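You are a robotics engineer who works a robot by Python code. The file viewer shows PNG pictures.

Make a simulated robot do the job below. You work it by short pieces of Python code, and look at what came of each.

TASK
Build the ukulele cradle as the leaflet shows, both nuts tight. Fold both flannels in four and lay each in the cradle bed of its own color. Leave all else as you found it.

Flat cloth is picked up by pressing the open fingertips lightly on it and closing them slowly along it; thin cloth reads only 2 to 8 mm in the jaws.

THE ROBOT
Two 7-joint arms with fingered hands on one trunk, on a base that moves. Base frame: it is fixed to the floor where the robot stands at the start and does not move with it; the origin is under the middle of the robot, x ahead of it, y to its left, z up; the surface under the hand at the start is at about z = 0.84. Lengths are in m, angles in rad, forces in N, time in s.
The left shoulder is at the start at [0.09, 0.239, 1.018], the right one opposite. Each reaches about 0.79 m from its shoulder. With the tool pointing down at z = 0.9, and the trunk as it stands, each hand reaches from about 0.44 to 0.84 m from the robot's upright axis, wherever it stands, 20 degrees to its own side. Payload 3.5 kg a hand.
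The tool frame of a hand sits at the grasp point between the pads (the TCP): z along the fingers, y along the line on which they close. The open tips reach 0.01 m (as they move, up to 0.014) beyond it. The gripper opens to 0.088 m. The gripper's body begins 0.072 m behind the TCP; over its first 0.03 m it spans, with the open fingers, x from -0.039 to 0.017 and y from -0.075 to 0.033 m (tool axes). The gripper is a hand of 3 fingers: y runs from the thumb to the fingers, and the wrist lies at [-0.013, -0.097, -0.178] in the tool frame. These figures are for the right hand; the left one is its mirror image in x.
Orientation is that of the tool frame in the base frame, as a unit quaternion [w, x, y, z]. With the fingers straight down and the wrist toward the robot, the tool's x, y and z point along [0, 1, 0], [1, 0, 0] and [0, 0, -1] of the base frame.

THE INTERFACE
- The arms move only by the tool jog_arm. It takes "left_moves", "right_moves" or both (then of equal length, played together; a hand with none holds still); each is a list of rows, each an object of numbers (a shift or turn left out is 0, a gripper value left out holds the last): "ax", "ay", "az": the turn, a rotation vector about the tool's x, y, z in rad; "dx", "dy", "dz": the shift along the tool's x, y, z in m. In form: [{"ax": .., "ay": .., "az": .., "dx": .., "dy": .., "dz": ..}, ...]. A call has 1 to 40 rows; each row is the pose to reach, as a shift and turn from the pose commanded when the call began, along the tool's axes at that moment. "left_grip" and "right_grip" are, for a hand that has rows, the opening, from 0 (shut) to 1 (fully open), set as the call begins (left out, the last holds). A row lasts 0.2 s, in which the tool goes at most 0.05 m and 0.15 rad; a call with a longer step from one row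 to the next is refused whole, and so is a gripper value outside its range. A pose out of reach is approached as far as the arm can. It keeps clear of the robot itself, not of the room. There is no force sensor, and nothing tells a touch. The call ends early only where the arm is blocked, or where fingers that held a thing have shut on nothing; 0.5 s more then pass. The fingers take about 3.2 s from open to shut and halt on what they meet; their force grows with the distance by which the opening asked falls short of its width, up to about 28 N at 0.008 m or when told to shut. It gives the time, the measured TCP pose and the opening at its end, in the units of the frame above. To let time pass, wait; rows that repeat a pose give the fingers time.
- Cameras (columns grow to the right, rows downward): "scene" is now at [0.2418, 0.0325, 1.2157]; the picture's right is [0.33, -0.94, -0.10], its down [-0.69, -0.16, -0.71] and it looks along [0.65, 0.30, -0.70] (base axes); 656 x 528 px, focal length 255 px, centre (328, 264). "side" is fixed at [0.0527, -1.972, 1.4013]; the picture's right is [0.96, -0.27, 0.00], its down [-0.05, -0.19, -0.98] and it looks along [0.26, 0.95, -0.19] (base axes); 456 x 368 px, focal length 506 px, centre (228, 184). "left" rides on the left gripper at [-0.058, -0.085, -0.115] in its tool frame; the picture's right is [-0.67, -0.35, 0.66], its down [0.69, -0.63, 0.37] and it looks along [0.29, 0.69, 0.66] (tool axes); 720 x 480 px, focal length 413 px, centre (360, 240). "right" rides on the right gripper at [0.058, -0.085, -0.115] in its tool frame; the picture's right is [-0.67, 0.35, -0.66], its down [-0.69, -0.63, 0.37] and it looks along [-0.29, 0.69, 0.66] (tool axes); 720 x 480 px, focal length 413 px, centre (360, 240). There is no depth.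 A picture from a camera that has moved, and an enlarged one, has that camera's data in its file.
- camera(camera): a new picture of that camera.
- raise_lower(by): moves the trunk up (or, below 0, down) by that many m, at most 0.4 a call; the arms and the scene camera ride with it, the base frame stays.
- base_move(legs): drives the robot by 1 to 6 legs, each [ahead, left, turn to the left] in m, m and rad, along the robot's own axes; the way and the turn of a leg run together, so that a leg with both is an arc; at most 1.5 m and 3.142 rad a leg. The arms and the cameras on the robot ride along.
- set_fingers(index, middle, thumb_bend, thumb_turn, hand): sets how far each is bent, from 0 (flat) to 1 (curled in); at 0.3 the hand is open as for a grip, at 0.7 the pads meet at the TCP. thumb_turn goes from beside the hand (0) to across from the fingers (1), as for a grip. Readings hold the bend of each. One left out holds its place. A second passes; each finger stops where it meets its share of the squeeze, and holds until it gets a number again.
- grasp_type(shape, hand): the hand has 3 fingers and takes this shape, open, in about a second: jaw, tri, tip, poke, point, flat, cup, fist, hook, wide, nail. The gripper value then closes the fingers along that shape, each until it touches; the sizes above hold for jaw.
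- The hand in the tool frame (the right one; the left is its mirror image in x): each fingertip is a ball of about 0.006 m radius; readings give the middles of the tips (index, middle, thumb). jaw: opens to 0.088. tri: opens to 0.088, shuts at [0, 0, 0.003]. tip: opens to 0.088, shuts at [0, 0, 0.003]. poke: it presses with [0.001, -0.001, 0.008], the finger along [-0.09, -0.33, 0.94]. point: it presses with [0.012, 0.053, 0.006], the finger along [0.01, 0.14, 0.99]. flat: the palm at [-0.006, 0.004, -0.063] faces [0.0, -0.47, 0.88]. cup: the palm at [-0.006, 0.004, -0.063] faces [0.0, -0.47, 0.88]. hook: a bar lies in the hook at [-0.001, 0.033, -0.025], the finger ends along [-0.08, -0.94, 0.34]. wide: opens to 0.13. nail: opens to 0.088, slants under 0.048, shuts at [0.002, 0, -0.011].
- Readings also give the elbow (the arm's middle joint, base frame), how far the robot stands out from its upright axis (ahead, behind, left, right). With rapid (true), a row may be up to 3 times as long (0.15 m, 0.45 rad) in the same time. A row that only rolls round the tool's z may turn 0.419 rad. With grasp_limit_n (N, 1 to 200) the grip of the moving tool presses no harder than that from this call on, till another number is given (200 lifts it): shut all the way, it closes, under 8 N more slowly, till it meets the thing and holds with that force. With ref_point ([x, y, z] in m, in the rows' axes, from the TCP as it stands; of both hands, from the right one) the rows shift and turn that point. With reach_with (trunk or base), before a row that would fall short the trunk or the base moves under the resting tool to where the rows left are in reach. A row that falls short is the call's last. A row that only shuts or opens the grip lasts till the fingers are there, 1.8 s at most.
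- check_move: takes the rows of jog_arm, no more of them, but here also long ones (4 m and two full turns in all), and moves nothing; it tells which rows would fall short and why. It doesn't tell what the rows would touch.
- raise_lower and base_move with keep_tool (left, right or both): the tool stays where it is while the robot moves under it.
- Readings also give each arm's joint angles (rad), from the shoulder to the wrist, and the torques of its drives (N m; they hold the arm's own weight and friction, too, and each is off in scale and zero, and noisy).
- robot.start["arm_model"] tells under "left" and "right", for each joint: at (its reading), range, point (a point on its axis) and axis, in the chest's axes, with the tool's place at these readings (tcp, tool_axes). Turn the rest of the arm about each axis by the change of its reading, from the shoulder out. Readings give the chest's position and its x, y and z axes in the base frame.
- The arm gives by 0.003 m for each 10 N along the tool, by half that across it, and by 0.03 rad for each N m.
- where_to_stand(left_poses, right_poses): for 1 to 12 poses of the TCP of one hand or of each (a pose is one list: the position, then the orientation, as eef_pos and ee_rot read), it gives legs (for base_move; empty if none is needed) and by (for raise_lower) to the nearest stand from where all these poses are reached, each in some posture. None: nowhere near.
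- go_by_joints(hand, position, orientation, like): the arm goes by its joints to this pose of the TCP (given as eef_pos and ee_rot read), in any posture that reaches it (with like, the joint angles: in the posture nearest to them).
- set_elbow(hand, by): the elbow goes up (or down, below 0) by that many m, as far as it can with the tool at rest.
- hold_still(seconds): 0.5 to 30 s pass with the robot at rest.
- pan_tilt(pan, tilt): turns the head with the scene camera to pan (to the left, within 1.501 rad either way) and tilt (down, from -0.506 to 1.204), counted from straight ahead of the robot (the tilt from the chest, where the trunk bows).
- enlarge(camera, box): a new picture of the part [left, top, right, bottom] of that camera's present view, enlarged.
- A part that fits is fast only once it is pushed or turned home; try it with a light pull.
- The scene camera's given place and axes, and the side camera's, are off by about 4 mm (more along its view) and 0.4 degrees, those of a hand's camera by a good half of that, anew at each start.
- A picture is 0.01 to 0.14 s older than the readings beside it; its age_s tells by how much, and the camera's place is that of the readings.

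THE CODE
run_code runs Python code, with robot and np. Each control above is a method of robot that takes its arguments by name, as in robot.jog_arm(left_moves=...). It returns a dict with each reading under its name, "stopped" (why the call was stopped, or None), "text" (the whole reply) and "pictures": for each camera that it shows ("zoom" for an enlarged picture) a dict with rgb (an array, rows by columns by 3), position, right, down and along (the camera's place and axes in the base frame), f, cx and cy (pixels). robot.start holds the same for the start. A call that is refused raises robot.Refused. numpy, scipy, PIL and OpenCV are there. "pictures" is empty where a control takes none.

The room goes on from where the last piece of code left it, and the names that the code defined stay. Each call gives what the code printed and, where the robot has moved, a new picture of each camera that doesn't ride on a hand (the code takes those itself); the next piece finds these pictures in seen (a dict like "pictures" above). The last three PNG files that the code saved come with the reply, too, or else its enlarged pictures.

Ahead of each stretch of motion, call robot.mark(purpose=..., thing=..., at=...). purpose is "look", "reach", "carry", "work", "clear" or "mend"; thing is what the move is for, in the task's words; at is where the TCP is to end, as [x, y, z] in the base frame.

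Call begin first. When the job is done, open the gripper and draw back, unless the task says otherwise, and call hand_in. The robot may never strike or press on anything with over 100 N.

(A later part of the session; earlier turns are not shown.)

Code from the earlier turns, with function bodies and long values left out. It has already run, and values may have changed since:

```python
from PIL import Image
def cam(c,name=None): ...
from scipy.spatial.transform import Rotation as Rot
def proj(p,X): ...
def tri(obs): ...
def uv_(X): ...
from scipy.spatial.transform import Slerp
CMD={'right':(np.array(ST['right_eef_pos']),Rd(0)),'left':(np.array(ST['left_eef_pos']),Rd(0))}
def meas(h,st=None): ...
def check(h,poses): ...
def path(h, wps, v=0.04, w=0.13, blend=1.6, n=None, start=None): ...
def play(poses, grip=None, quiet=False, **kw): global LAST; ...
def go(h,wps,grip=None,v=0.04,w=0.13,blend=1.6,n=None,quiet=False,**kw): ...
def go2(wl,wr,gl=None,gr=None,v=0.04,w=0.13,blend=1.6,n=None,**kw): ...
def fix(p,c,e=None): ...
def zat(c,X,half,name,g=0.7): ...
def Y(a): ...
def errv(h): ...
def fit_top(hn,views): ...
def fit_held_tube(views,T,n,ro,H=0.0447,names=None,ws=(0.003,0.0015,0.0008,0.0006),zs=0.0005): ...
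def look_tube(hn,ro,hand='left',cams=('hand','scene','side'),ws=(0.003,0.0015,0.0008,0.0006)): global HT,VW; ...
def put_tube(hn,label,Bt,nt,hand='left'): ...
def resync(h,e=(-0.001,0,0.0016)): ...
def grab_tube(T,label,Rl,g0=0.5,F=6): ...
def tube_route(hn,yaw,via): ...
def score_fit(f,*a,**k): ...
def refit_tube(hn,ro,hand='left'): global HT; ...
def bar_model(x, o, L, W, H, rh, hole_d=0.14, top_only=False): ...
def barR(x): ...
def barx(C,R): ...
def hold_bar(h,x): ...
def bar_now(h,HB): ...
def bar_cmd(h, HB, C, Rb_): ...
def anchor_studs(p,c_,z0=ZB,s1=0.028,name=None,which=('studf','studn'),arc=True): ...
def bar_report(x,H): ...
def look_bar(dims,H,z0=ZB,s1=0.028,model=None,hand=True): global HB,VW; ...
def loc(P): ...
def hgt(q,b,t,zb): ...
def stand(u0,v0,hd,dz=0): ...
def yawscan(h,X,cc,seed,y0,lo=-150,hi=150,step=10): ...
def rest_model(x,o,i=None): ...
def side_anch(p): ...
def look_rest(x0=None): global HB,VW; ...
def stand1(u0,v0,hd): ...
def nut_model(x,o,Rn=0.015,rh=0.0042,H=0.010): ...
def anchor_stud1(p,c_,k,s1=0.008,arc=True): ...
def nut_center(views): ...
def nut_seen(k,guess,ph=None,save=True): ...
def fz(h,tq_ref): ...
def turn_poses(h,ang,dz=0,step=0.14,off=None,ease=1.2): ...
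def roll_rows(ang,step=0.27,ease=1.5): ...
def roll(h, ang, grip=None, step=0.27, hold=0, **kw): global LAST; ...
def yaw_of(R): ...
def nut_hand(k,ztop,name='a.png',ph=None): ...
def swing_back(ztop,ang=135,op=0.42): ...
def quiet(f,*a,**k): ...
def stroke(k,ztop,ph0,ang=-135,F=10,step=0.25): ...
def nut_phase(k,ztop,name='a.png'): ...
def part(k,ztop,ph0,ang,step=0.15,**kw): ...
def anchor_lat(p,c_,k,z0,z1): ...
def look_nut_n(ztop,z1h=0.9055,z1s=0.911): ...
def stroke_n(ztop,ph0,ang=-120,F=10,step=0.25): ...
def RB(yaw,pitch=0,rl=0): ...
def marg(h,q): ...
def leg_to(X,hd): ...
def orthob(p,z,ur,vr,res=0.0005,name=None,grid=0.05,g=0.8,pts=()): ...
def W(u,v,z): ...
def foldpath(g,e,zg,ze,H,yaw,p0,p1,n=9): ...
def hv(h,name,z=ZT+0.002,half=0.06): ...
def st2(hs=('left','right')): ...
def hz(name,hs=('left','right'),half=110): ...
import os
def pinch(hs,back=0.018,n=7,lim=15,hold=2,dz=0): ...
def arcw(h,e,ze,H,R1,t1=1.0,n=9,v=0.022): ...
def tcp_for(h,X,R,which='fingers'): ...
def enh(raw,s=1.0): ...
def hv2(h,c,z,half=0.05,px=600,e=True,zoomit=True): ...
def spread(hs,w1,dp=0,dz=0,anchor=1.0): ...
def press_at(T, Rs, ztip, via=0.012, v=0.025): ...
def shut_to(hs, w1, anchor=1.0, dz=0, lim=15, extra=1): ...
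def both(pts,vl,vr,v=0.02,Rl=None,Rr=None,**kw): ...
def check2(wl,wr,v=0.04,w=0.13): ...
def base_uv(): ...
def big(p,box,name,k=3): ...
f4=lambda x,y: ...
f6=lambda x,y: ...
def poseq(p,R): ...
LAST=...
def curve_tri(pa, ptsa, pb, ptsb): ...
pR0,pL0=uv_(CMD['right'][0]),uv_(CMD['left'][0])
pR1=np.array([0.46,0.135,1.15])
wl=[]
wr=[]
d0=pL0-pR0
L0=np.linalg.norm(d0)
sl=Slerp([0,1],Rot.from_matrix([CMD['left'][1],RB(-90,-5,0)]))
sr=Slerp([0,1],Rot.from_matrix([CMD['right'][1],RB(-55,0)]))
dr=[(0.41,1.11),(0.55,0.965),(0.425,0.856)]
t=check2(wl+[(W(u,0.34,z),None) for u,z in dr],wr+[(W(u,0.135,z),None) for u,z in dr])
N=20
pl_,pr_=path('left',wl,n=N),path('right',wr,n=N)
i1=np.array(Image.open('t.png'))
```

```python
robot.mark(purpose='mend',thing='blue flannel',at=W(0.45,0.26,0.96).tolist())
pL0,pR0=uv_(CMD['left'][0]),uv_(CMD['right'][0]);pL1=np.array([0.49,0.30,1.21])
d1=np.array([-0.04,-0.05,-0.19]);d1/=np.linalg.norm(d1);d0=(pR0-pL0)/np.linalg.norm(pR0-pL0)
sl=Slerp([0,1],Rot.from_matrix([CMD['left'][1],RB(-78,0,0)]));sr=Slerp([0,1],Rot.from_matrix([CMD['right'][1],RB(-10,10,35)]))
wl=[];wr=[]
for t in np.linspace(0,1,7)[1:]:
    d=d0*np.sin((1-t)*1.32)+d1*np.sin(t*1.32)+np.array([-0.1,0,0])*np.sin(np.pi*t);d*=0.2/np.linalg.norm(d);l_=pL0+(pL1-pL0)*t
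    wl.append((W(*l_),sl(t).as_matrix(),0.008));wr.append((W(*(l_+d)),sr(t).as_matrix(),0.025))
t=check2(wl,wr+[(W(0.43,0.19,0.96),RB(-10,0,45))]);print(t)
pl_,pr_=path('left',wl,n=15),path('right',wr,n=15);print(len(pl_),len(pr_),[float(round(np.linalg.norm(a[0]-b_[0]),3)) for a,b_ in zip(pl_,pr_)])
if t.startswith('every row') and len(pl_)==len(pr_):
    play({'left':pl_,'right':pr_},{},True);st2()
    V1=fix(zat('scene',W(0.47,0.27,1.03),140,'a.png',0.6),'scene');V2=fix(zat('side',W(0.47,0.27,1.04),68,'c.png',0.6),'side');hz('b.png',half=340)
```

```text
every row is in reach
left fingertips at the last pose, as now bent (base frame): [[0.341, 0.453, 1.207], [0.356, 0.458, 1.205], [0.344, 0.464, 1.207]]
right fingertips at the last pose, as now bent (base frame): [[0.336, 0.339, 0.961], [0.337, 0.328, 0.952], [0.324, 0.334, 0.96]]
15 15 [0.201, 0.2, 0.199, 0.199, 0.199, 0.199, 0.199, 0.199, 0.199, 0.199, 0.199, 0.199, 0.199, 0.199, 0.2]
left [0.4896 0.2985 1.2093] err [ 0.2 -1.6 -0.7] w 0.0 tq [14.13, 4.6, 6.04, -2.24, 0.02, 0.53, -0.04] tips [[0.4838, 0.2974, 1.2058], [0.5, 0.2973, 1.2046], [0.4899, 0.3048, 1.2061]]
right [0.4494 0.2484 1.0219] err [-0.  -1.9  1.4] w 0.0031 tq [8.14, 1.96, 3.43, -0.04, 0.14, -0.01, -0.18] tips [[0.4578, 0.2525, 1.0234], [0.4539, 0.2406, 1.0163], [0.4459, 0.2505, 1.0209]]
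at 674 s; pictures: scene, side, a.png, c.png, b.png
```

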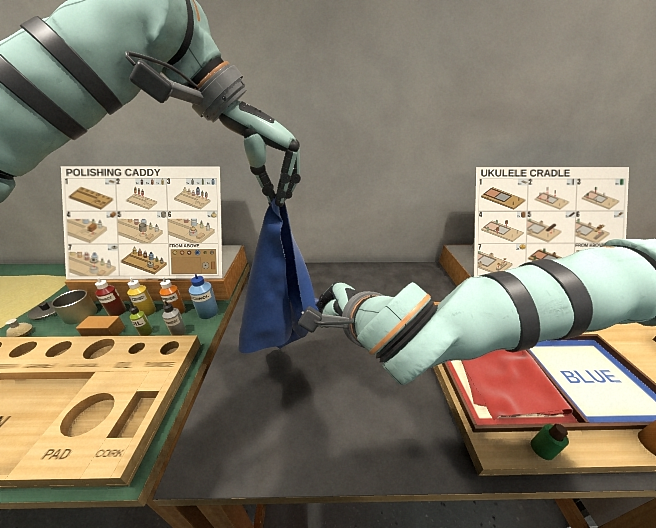

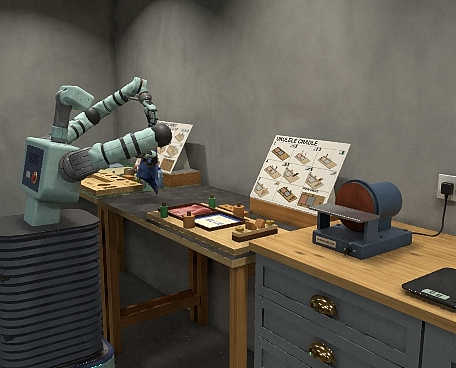

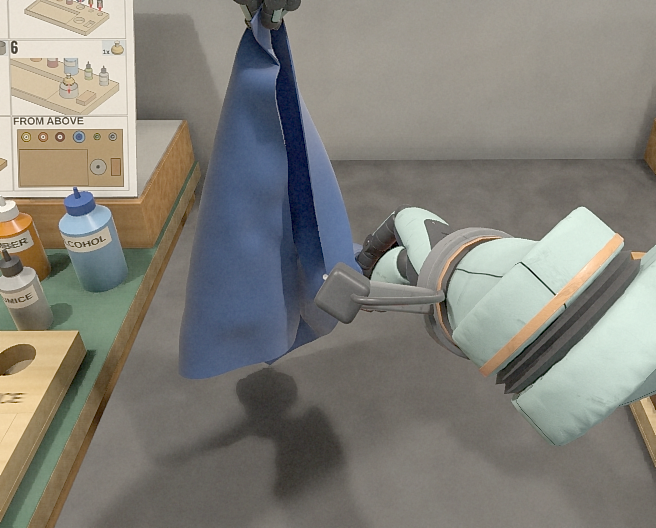

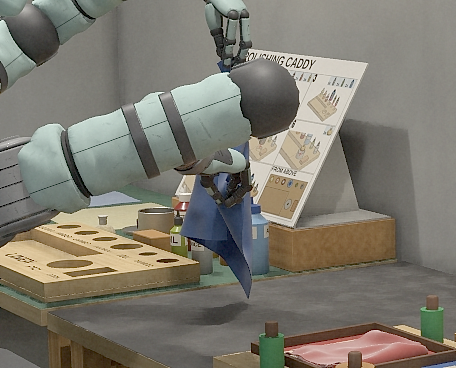

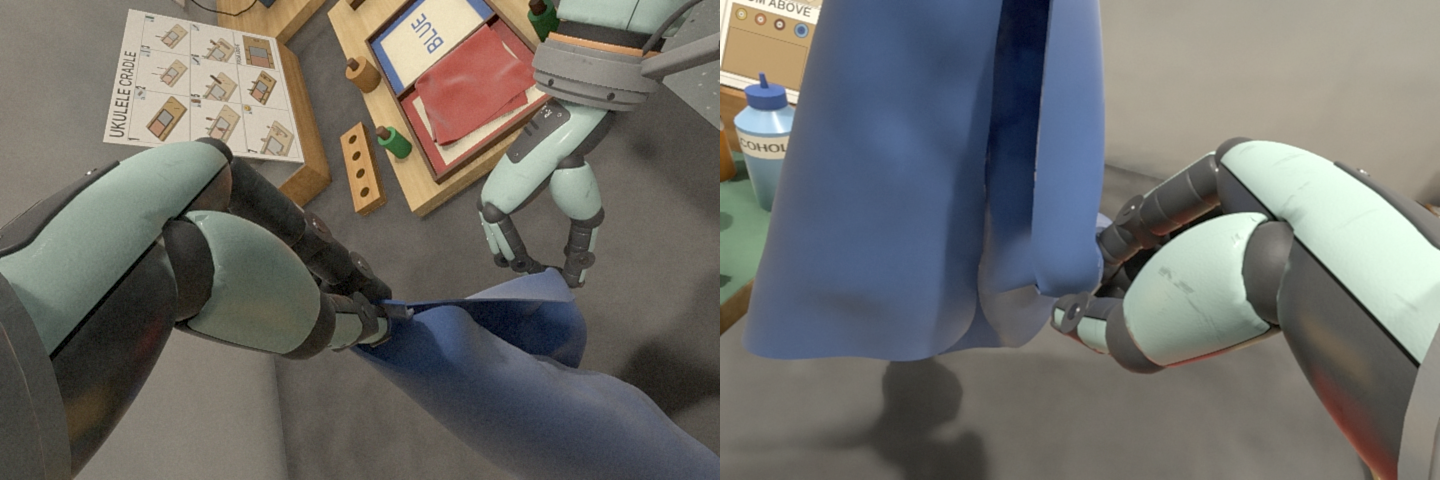

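```python
p0,R0=CMD['right']
play({'right':[(p0,R0)]*4+path('right',[(W(0.425,0.175,1.0),RB(-10,5,35),0.018)])},{'right':0.28},True);LAST=robot.hold_still(seconds=1.0);st2()
V1=fix(zat('scene',W(0.47,0.28,1.0),90,'a.png',0.55),'scene');V2=fix(zat('side',W(0.47,0.28,0.97),34,'c.png',0.55),'side')
V3=fix(zat('left',W(0.47,0.29,0.96),150,'t.png',0.5),'left');i1=np.array(Image.open('t.png'));V4=fix(cam('right'),'right');os.remove('t.png')
Image.fromarray(np.hstack([i1,(255*(V4['rgb']/255.)**0.6).astype(np.uint8)])).save('b.png')
```

```text
left [0.4898 0.2983 1.2103] err [ 0.5 -1.7  0.3] w 0.0 tq [13.05, 2.77, 4.88, -1.39, 0.18, 0.35, -0.02] tips [[0.4861, 0.2967, 1.207], [0.5002, 0.2971, 1.2056], [0.4916, 0.3055, 1.2072]]
right [0.4246 0.1731 1.0005] err [ 0.3 -1.9  0.5] w 0.0254 tq [8.56, 1.84, 4.48, -0.63, -0.41, -0.13, -0.04] tips [[0.4433, 0.1759, 1.002], [0.4422, 0.1647, 0.9948], [0.4062, 0.1775, 0.9967]]
at 683 s; pictures: scene, side, a.png, c.png, b.png
```

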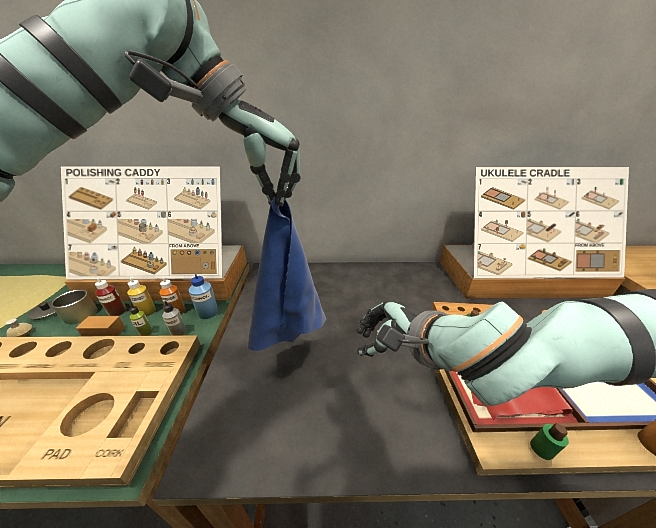

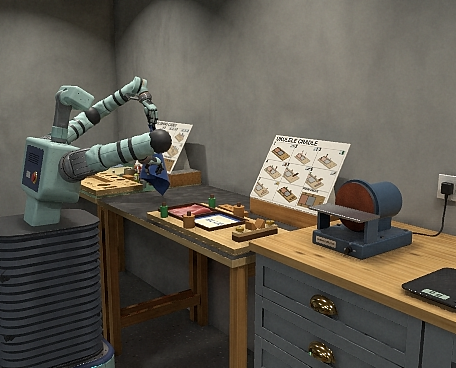

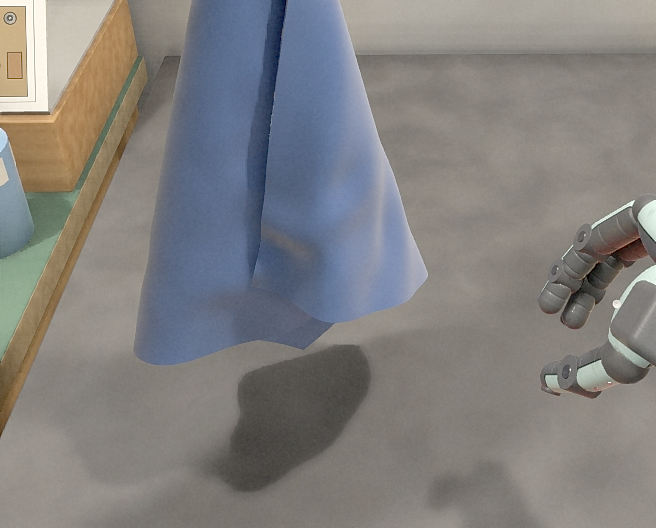

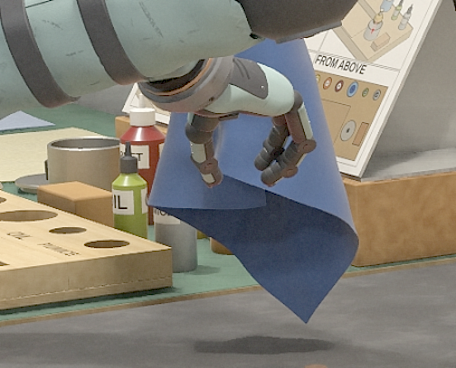

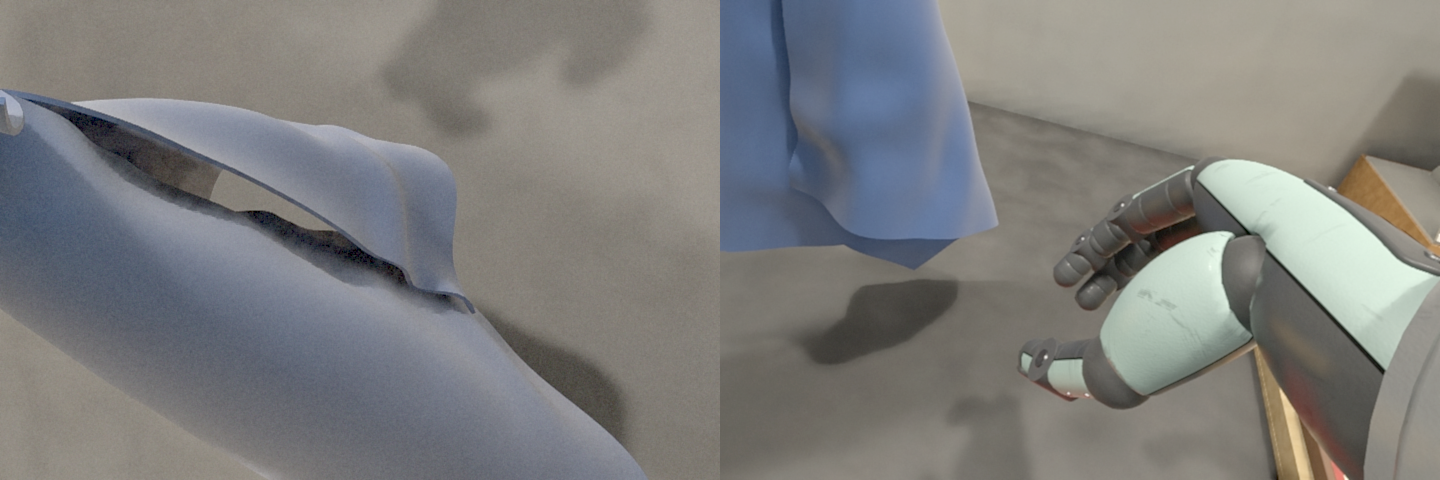

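```python
V1=fix(zat('scene',W(0.46,0.31,0.96),54.6,'a.png',0.5),'scene')
V3=fix(zat('left',W(0.45,0.31,0.96),60,'b.png',0.5),'left');V4=fix(zat('right',W(0.45,0.31,0.96),80,'c.png',0.5),'right')
```

```text
at 683 s; pictures: a.png, b.png, c.png
```

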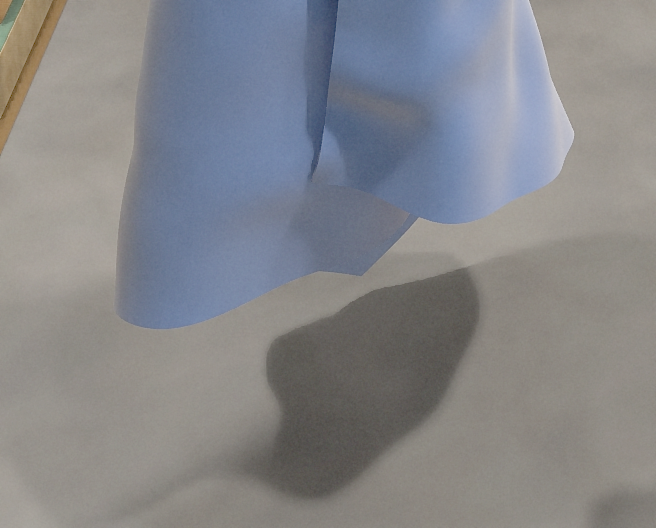

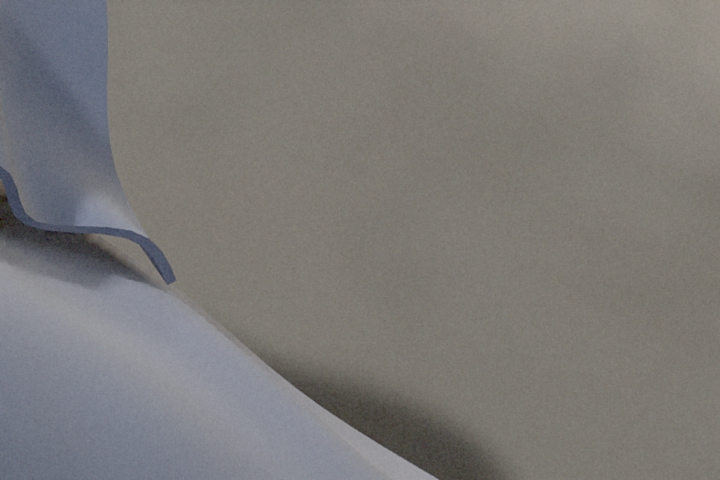

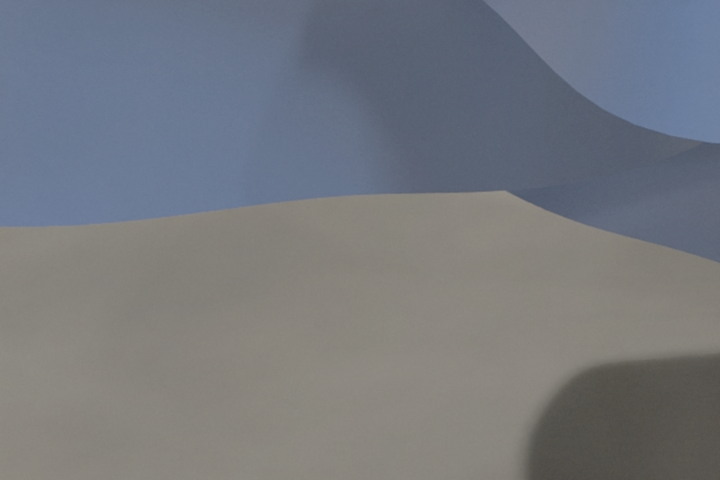

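```python
XA,r=tri([(V1,311,182),(V3,172,284)]);print(uv_(XA),r,np.linalg.norm(XA-meas('left')[0]))
V4=fix(zat('right',XA,75,'c.png',0.5),'right');V3b=fix(zat('left',XA,110,'b.png',0.5),'left');V2=fix(zat('side',XA,22,'a.png',0.5),'side')
print(proj(V4,XA),proj(V3b,XA),proj(V2,XA))
```

```text
[0.4666 0.3126 0.9886] [0.0005 0.0005] 0.22333672773278856
[343.4294 239.781 ] [374.42  239.588] [224.7577 181.8989]
at 683 s; pictures: c.png, b.png, a.png
```

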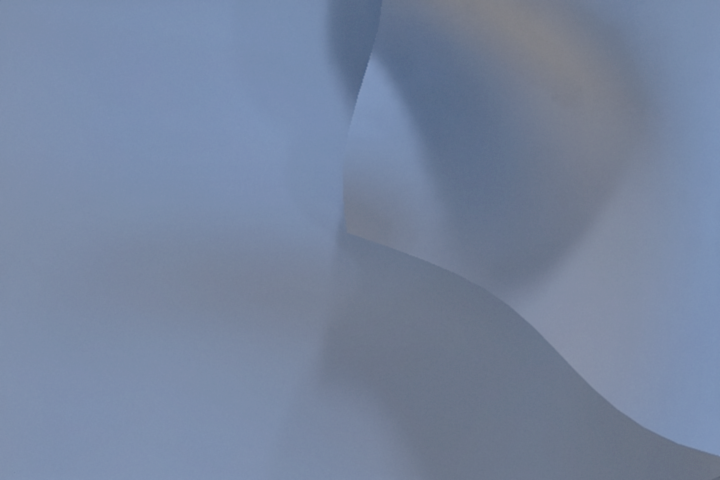

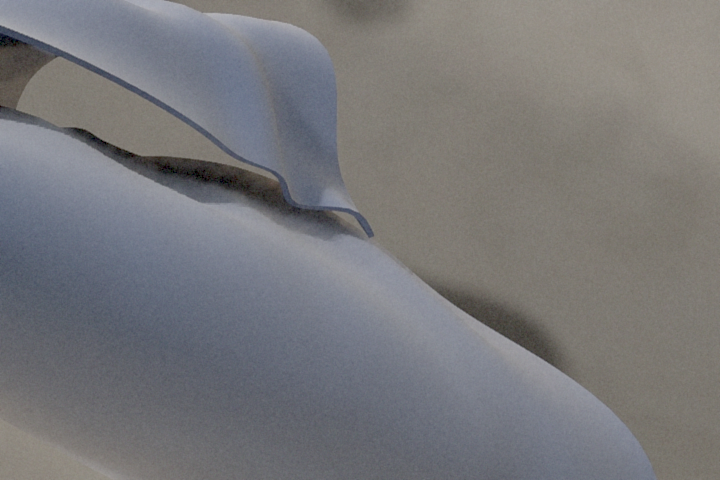

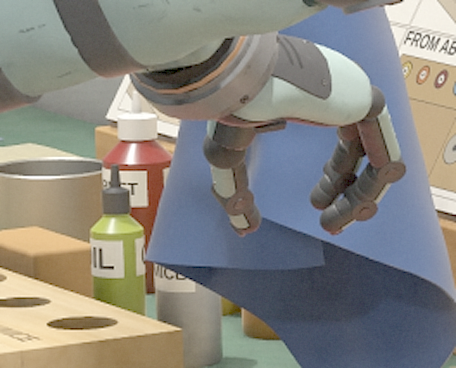

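```python
wl=[(W(0.49,0.29,1.215),RB(-40,0,-25)),(W(0.49,0.28,1.225),RB(-5,0,-60))]
t=check('left',path('left',wl));print(t)
if t.startswith('every row'):
    go2(wl,[(W(0.41,0.12,1.0),RB(0,5,35))],w=0.1);LAST=robot.hold_still(seconds=1.0);st2()
    V1=fix(zat('scene',W(0.49,0.28,1.03),120,'a.png',0.55),'scene');V2=fix(zat('side',W(0.49,0.28,1.0),50,'c.png',0.55),'side')
    V3=fix(cam('left'),'left');V4=fix(cam('right'),'right')
    Image.fromarray((255*(np.hstack([V3['rgb'],V4['rgb']])/255.)**0.6).astype(np.uint8)).save('b.png')
```

```text
every row is in reach
left fingertips at the last pose, as now bent (base frame): [[0.356, 0.434, 1.227], [0.356, 0.44, 1.214], [0.348, 0.435, 1.221]]
left t=687.2 p [0.3536 0.4377 1.2255] err mm [-0.2 -2.   0.5] rot [ 0.004 -0.003 -0.003] w 0.0 q [2.138, 1.326, -1.396, 1.817, 2.15, -0.679, 1.506]
right t=687.2 p [0.3377 0.2605 1.0001] err mm [-0.1 -1.   0.1] rot [ 0.003  0.003 -0.   ] w 0.0254 q [1.805, 1.536, -1.484, 2.443, 1.148, -0.836, 2.122]
left [0.4892 0.2783 1.2254] err [-0.1 -1.9  0.4] w 0.0 tq [10.4, 1.08, 5.92, -2.96, -0.03, 0.53, -0.04] tips [[0.4895, 0.2734, 1.2272], [0.4906, 0.2788, 1.2141], [0.4828, 0.2771, 1.2215]]
right [0.4096 0.1193 1.    ] err [-0.1 -0.8  0. ] w 0.0254 tq [7.05, 1.64, 4.22, -0.36, -0.28, 0.05, 0.0] tips [[0.4275, 0.1252, 1.0014], [0.4284, 0.1141, 0.9942], [0.3907, 0.1204, 0.9963]]
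at 691 s; pictures: scene, side, a.png, c.png, b.png
```

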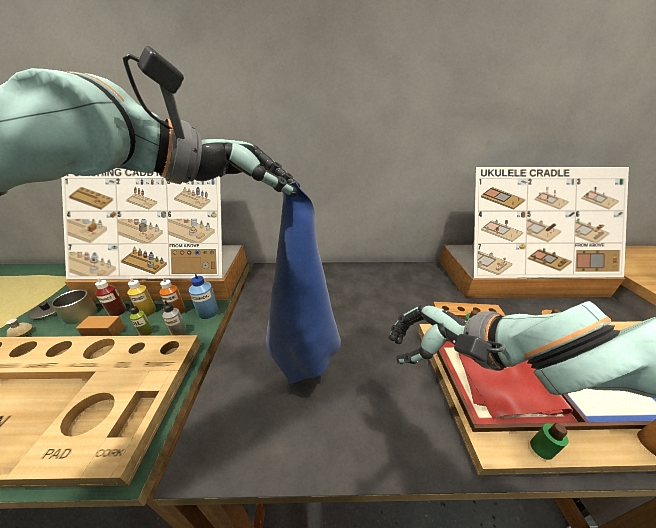

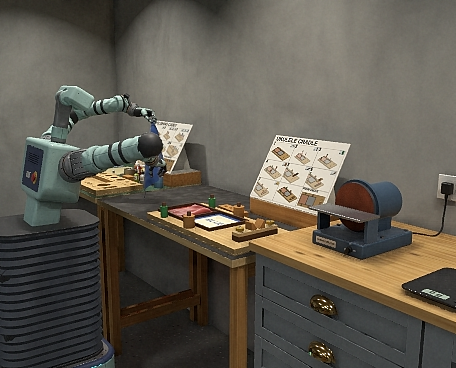

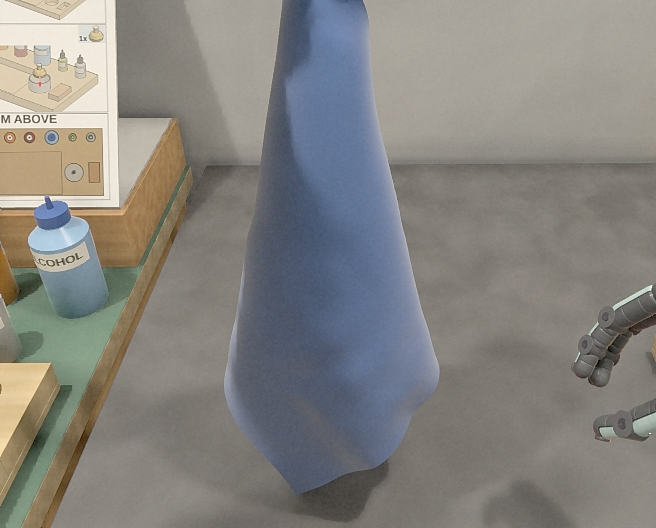

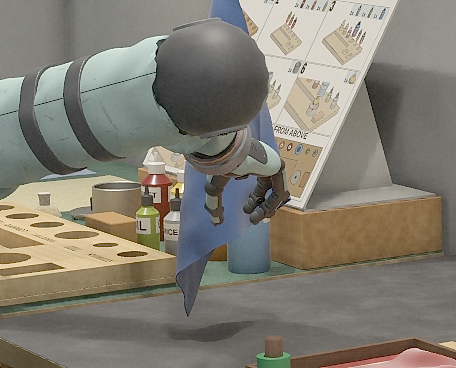

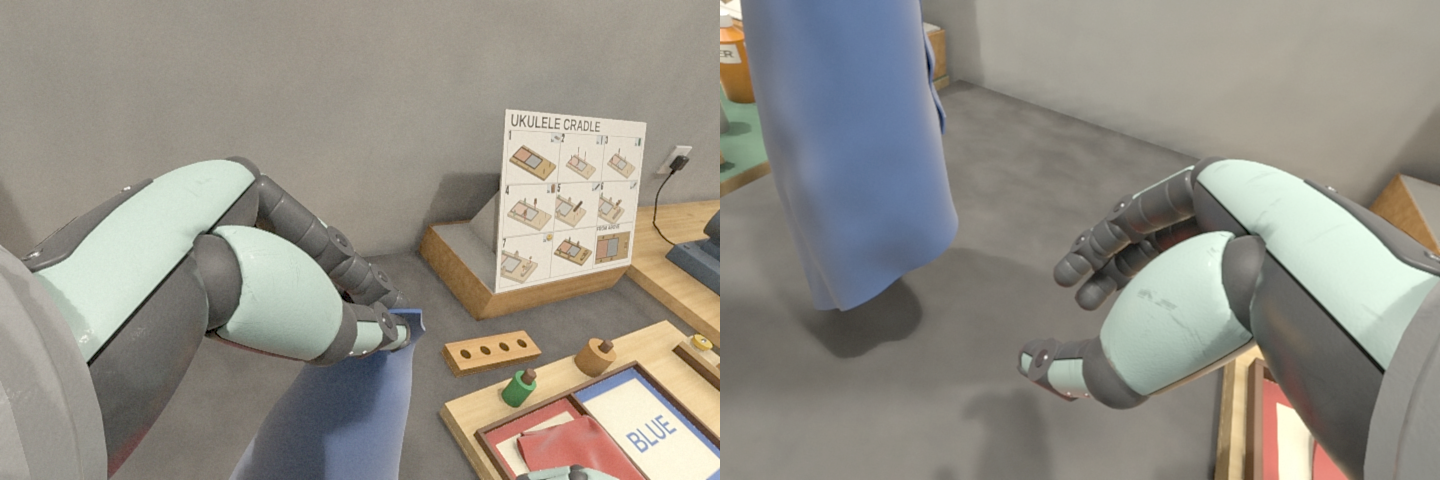

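```python
wl=[(W(0.515,0.28,1.215),RB(-38,0,-27))]
wr=[(W(0.435,0.19,1.0),RB(85,0,-45))]
t=check2(wl,wr+[(W(0.51,0.25,1.0),None)]);print(t)
if t.startswith('every row'):
    go2(wl,wr,w=0.14);LAST=robot.hold_still(seconds=1.0);st2();print(LAST['left_joint angles'],LAST['right_joint angles'])
    V1=fix(zat('scene',W(0.51,0.27,1.05),90,'a.png',0.55),'scene');V2=fix(zat('side',W(0.51,0.27,1.03),44,'c.png',0.55),'side')
    V3=fix(cam('left'),'left');V4=fix(cam('right'),'right')
    Image.fromarray((255*(np.hstack([V3['rgb'],V4['rgb']])/255.)**0.6).astype(np.uint8)).save('b.png')
```

```text
every row is in reach
left fingertips at the last pose, as now bent (base frame): [[0.377, 0.442, 1.214], [0.381, 0.453, 1.206], [0.371, 0.449, 1.212]]
right fingertips at the last pose, as now bent (base frame): [[0.377, 0.434, 0.994], [0.386, 0.437, 1.004], [0.39, 0.399, 0.998]]
left t=699.1 p [0.3776 0.4469 1.2155] err mm [ 0.5 -1.9  0.5] rot [0.003 0.002 0.001] w 0.0 q [2.126, 0.956, -1.227, 1.197, 2.621, -1.501, 0.764]
right t=699.1 p [0.3356 0.3343 0.9999] err mm [ 0.1 -1.5 -0.1] rot [0.    0.002 0.   ] w 0.0254 q [2.124, 1.157, -1.733, 2.342, 0.96, -0.831, 0.649]
left [0.5145 0.2783 1.2151] err [ 0.2 -1.8  0.1] w 0.0 tq [13.07, 2.88, 5.29, -1.99, 0.17, 0.38, -0.01] tips [[0.512, 0.2738, 1.214], [0.5196, 0.2827, 1.2059], [0.5099, 0.2826, 1.2109]]
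right [0.4345 0.1886 0.9999] err [ 0.1 -1.5 -0.1] w 0.0254 tq [8.6, 1.4, 4.16, -1.11, -0.27, -0.06, 0.0] tips [[0.4352, 0.2066, 0.994], [0.4442, 0.206, 1.0038], [0.4347, 0.1694, 0.9985]]
[2.126, 0.958, -1.227, 1.201, 2.62, -1.499, 0.766] [2.124, 1.157, -1.733, 2.342, 0.96, -0.831, 0.649]
at 702 s; pictures: scene, side, a.png, c.png, b.png
```

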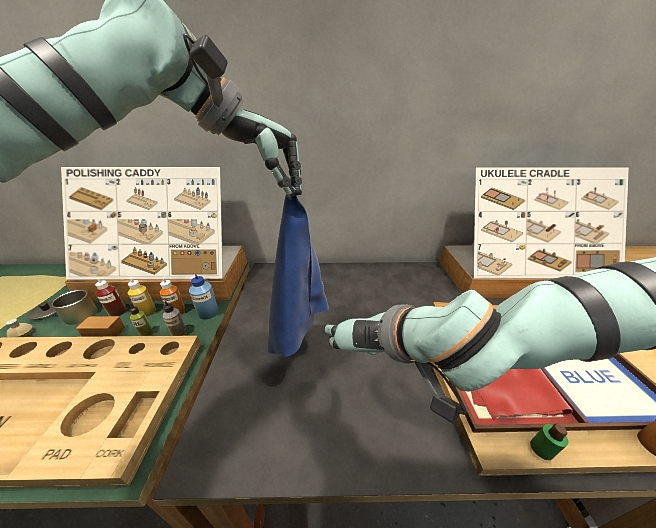

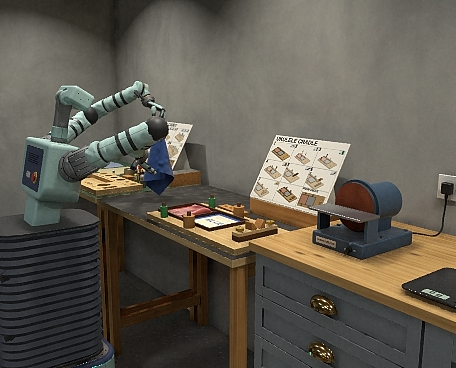

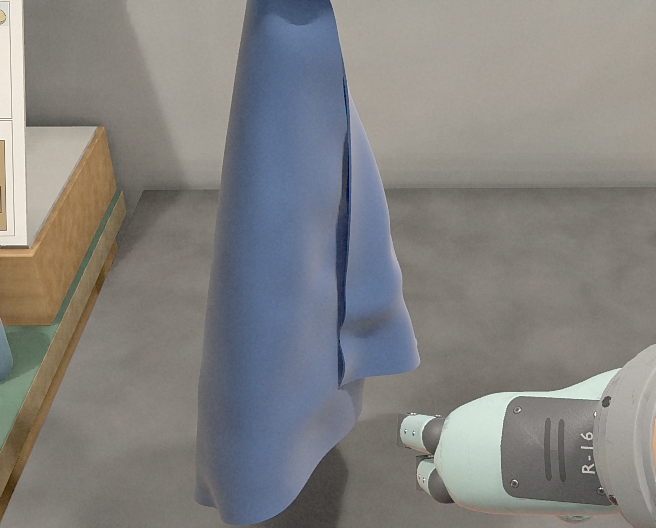

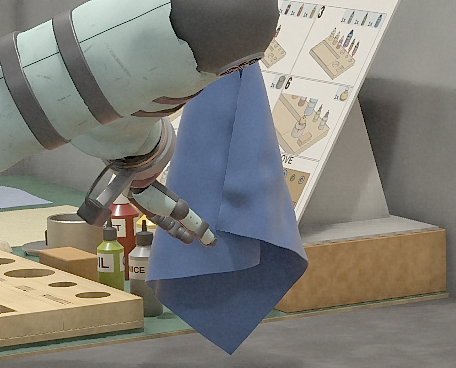

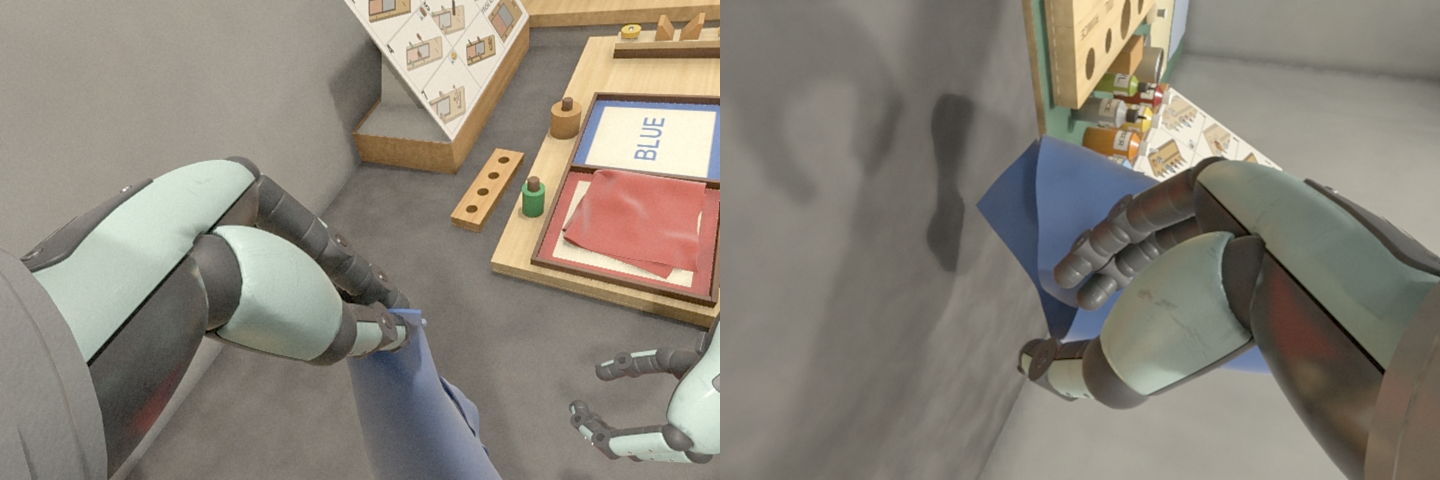

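```python
XA=W(0.50,0.255,0.99)
V1=fix(zat('scene',XA,54.6,'a.png',0.5),'scene');V2=fix(zat('side',XA+[0.01,0,-0.01],24,'c.png',0.5),'side')
V3=fix(zat('left',XA,70,'t.png',0.5),'left');i1=np.array(Image.open('t.png'));V4=fix(zat('right',XA,110,'t.png',0.5),'right');i2=np.array(Image.open('t.png'));os.remove('t.png')
Image.fromarray(np.hstack([i1,i2])).save('b.png')
```

```text
at 702 s; pictures: a.png, c.png, b.png
```

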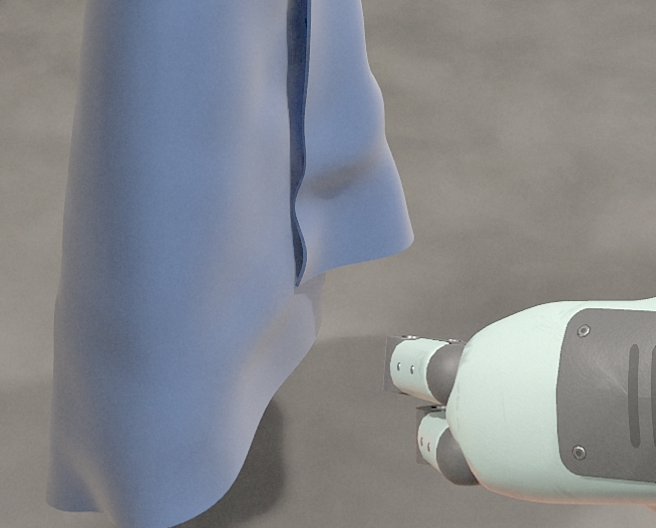

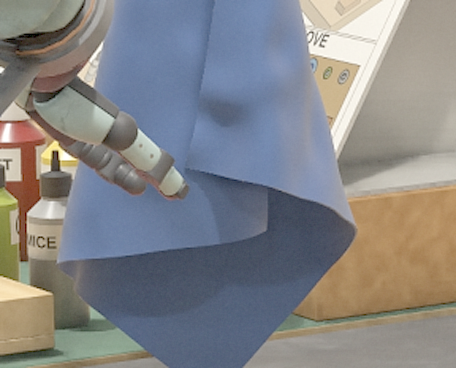

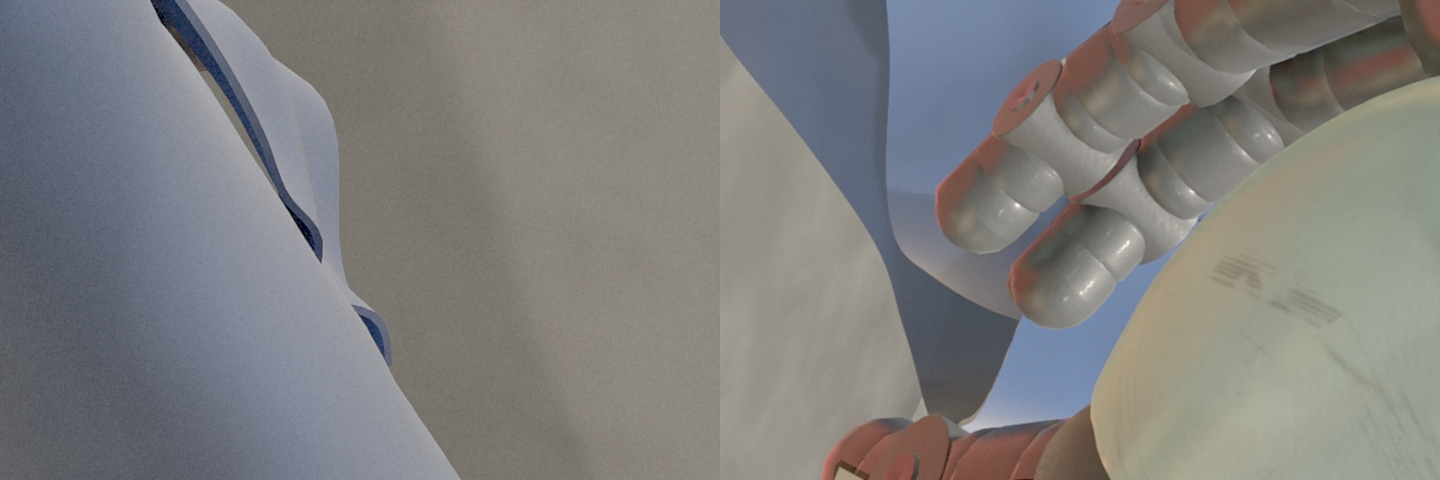

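```python
XA,r=tri([(V1,297,288),(V2,187,168)]);print('A',uv_(XA),r)
X,r=tri([(V1,297,288),(V3,390,366)]);print('A2',uv_(X),r)
print('A bottom');curve_tri(V2,[(205,171),(230,177),(268,186),(310,198)],V1,[(297,288),(325,272),(365,262),(400,253),(413,241)])
print('A side');curve_tri(V2,[(190,150),(195,120),(203,70),(211,20)],V1,[(297,288),(304,260),(296,210),(305,160),(306,60),(308,0)])
print('D bottom');curve_tri(V2,[(265,232),(245,239),(215,245),(170,251),(120,257)],V1,[(325,275),(322,325),(315,345),(275,395),(250,440),(230,485),(200,515)]);None
```

```text
A [0.4939 0.264  0.987 ] [0.0009 0.0009]
A2 [0.4926 0.264  0.9872] [0.0001 0.0001]
A bottom
(205, 171) [326. 272.] [0.5001 0.2553 0.9867] [0. 0.]
(230, 177) [369. 261.] [0.507  0.2422 0.9847] [0. 0.]
(268, 186) [413. 241.] [0.5206 0.2279 0.9807] [0. 0.]
(310, 198) [413. 241.] [0.5402 0.2265 0.9691] [0.0047 0.0047]
A side
(190, 150) [304. 258.] [0.4953 0.2618 0.9969] [0.0001 0.0001]
(195, 120) [296. 212.] [0.4998 0.2638 1.0116] [0. 0.]
(203, 70) [305. 139.] [0.5031 0.2604 1.0371] [0.0002 0.0002]
(211, 20) [306.  60.] [0.5081 0.2596 1.0623] [0.0001 0.0001]
D bottom
(265, 232) [325. 277.] [0.5354 0.2579 0.9511] [0.0001 0.0001]
(245, 239) [323. 306.] [0.5238 0.2582 0.9487] [0.0001 0.0001]
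(215, 245) [315. 345.] [0.5075 0.2603 0.9471] [0.0001 0.0001]
(170, 251) [274. 397.] [0.4883 0.2727 0.9442] [0.0001 0.0001]
(120, 257) [241. 460.] [0.4644 0.2815 0.9424] [0.0001 0.0001]
at 702 s; pictures: none, as the robot has not moved
```

```python
robot.mark(purpose='reach',thing='blue flannel',at=W(0.505,0.24,1.0).tolist())
def fw(u,v,z,yaw,s=0.012,rl=-45):
    R=RB(yaw,0,rl);return (tcp_for('right',W(u,v,z),R),R,s)
wr=[fw(0.466,0.252,1.0,105,0.02),fw(0.476,0.282,1.0,105,0.006)]
t=check('right',path('right',wr+[fw(0.51,0.258,1.0,80)]));print(t)
if t.startswith('every row'):
    go('right',wr,quiet=True);st2(['right'])
    def looks(X,hs=54.6):
        global V1,V2,V3,V4
        V1=fix(zat('scene',X,hs,'a.png',0.5),'scene');V2=fix(zat('side',X,24,'c.png',0.5),'side')
        V3=fix(zat('left',X,70,'t.png',0.5),'left');i1=np.array(Image.open('t.png'));V4=fix(zat('right',X,110,'t.png',0.5),'right');i2=np.array(Image.open('t.png'));os.remove('t.png')
        Image.fromarray(np.hstack([i1,i2])).save('b.png')
    looks(XA)
```

```text
every row is in reach
right fingertips at the last pose, as now bent (base frame): [[0.375, 0.423, 0.995], [0.385, 0.425, 1.005], [0.386, 0.388, 0.999]]
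right [0.4764 0.2616 1.0011] err [-0.  -2.1  0.1] w 0.0254 tq [9.6, 2.85, 4.39, -1.16, -0.02, 0.09, 0.0] tips [[0.4709, 0.2788, 0.9953], [0.4796, 0.2813, 1.0051], [0.4831, 0.2437, 0.9996]]
at 705 s; pictures: scene, side, a.png, c.png, b.png
```

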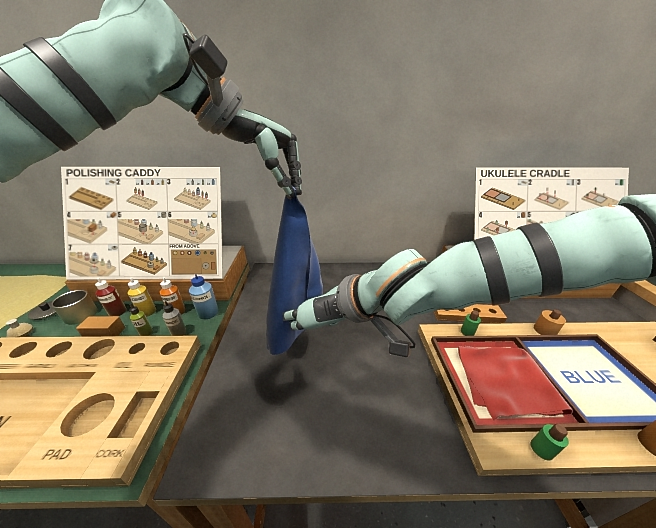

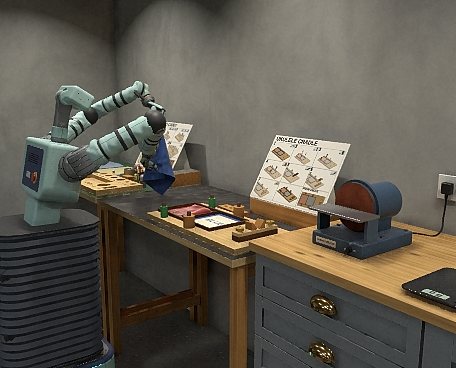

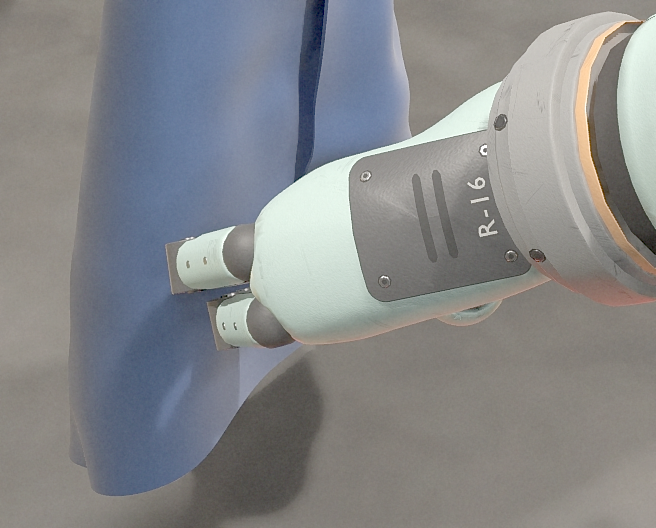

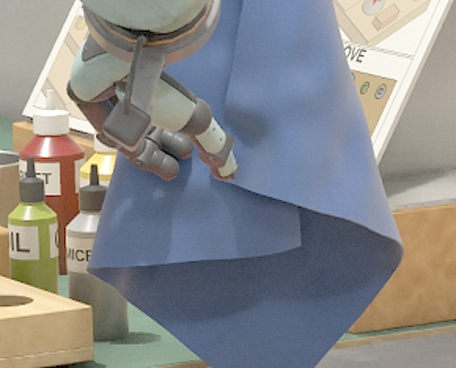

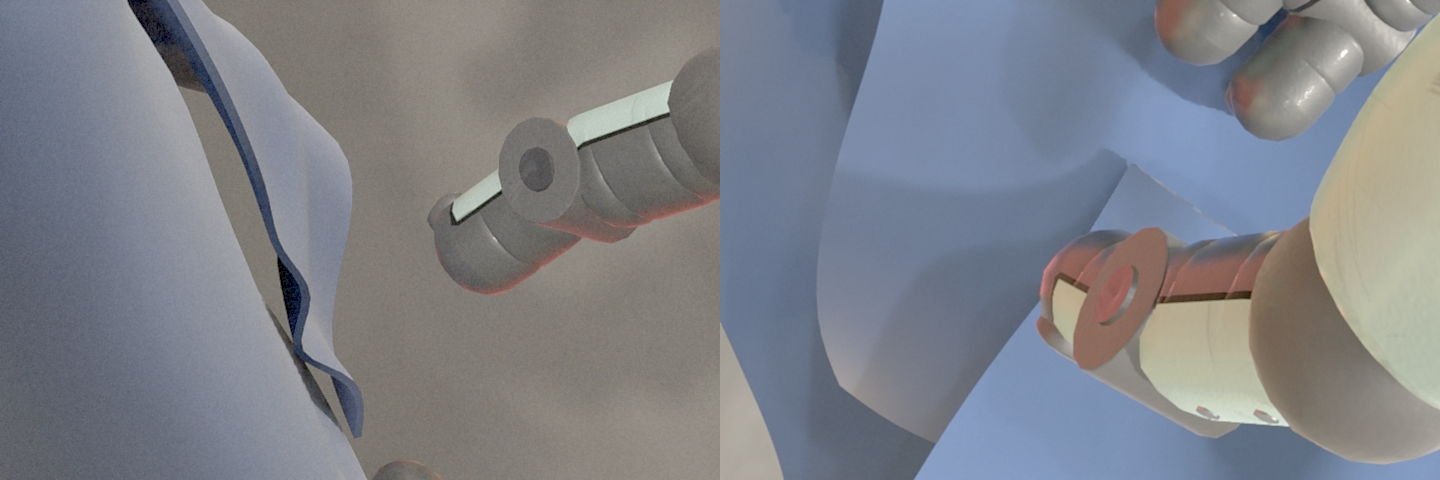

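```python
XA,r=tri([(V3,358,436),(V4,410,163)]);print('A',uv_(XA),r)
print('bottom');curve_tri(V4,[(385,205),(370,228),(310,308),(260,380)],V2,[(222,180),(262,192),(300,204),(345,217),(390,237)])
print('side');curve_tri(V4,[(450,188),(500,222)],V3,[(358,436),(358,390),(335,372),(300,350),(308,298),(275,240)]);None
```

```text
A [0.4901 0.2745 0.9888] [0.0009 0.0009]
bottom
(385, 205) [222. 180.] [0.4991 0.2761 0.9858] [0.0009 0.0009]
(370, 228) [222. 180.] [0.4936 0.2658 0.988 ] [0.0006 0.0006]
(310, 308) [222. 180.] [0.4783 0.2373 0.9941] [0. 0.]
(260, 380) [233. 183.] [0.4795 0.2281 0.9936] [0. 0.]
side
(450, 188) [358. 428.] [0.4904 0.274  0.9948] [0. 0.]
(500, 222) [358. 393.] [0.4909 0.2712 1.0027] [0. 0.]
at 705 s; pictures: none, as the robot has not moved
```

```python
rows=[fw(0.480,0.289,1.0,101)[:2],fw(0.492,0.297,1.0,95)[:2],fw(0.507,0.297,1.0,89)[:2]]
play({'right':rows},{},True);st2(['right'])
looks(W(0.505,0.28,0.99))
```

```text
right [0.5016 0.2782 1.001 ] err [-1.1 -1.3  0. ] w 0.0254 tq [10.8, 2.56, 4.7, -1.12, -0.34, -0.05, 0.04] tips [[0.5009, 0.2962, 0.9951], [0.51, 0.2962, 1.0048], [0.5031, 0.259, 0.9996]]
at 709 s; pictures: scene, side, a.png, c.png, b.png
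```

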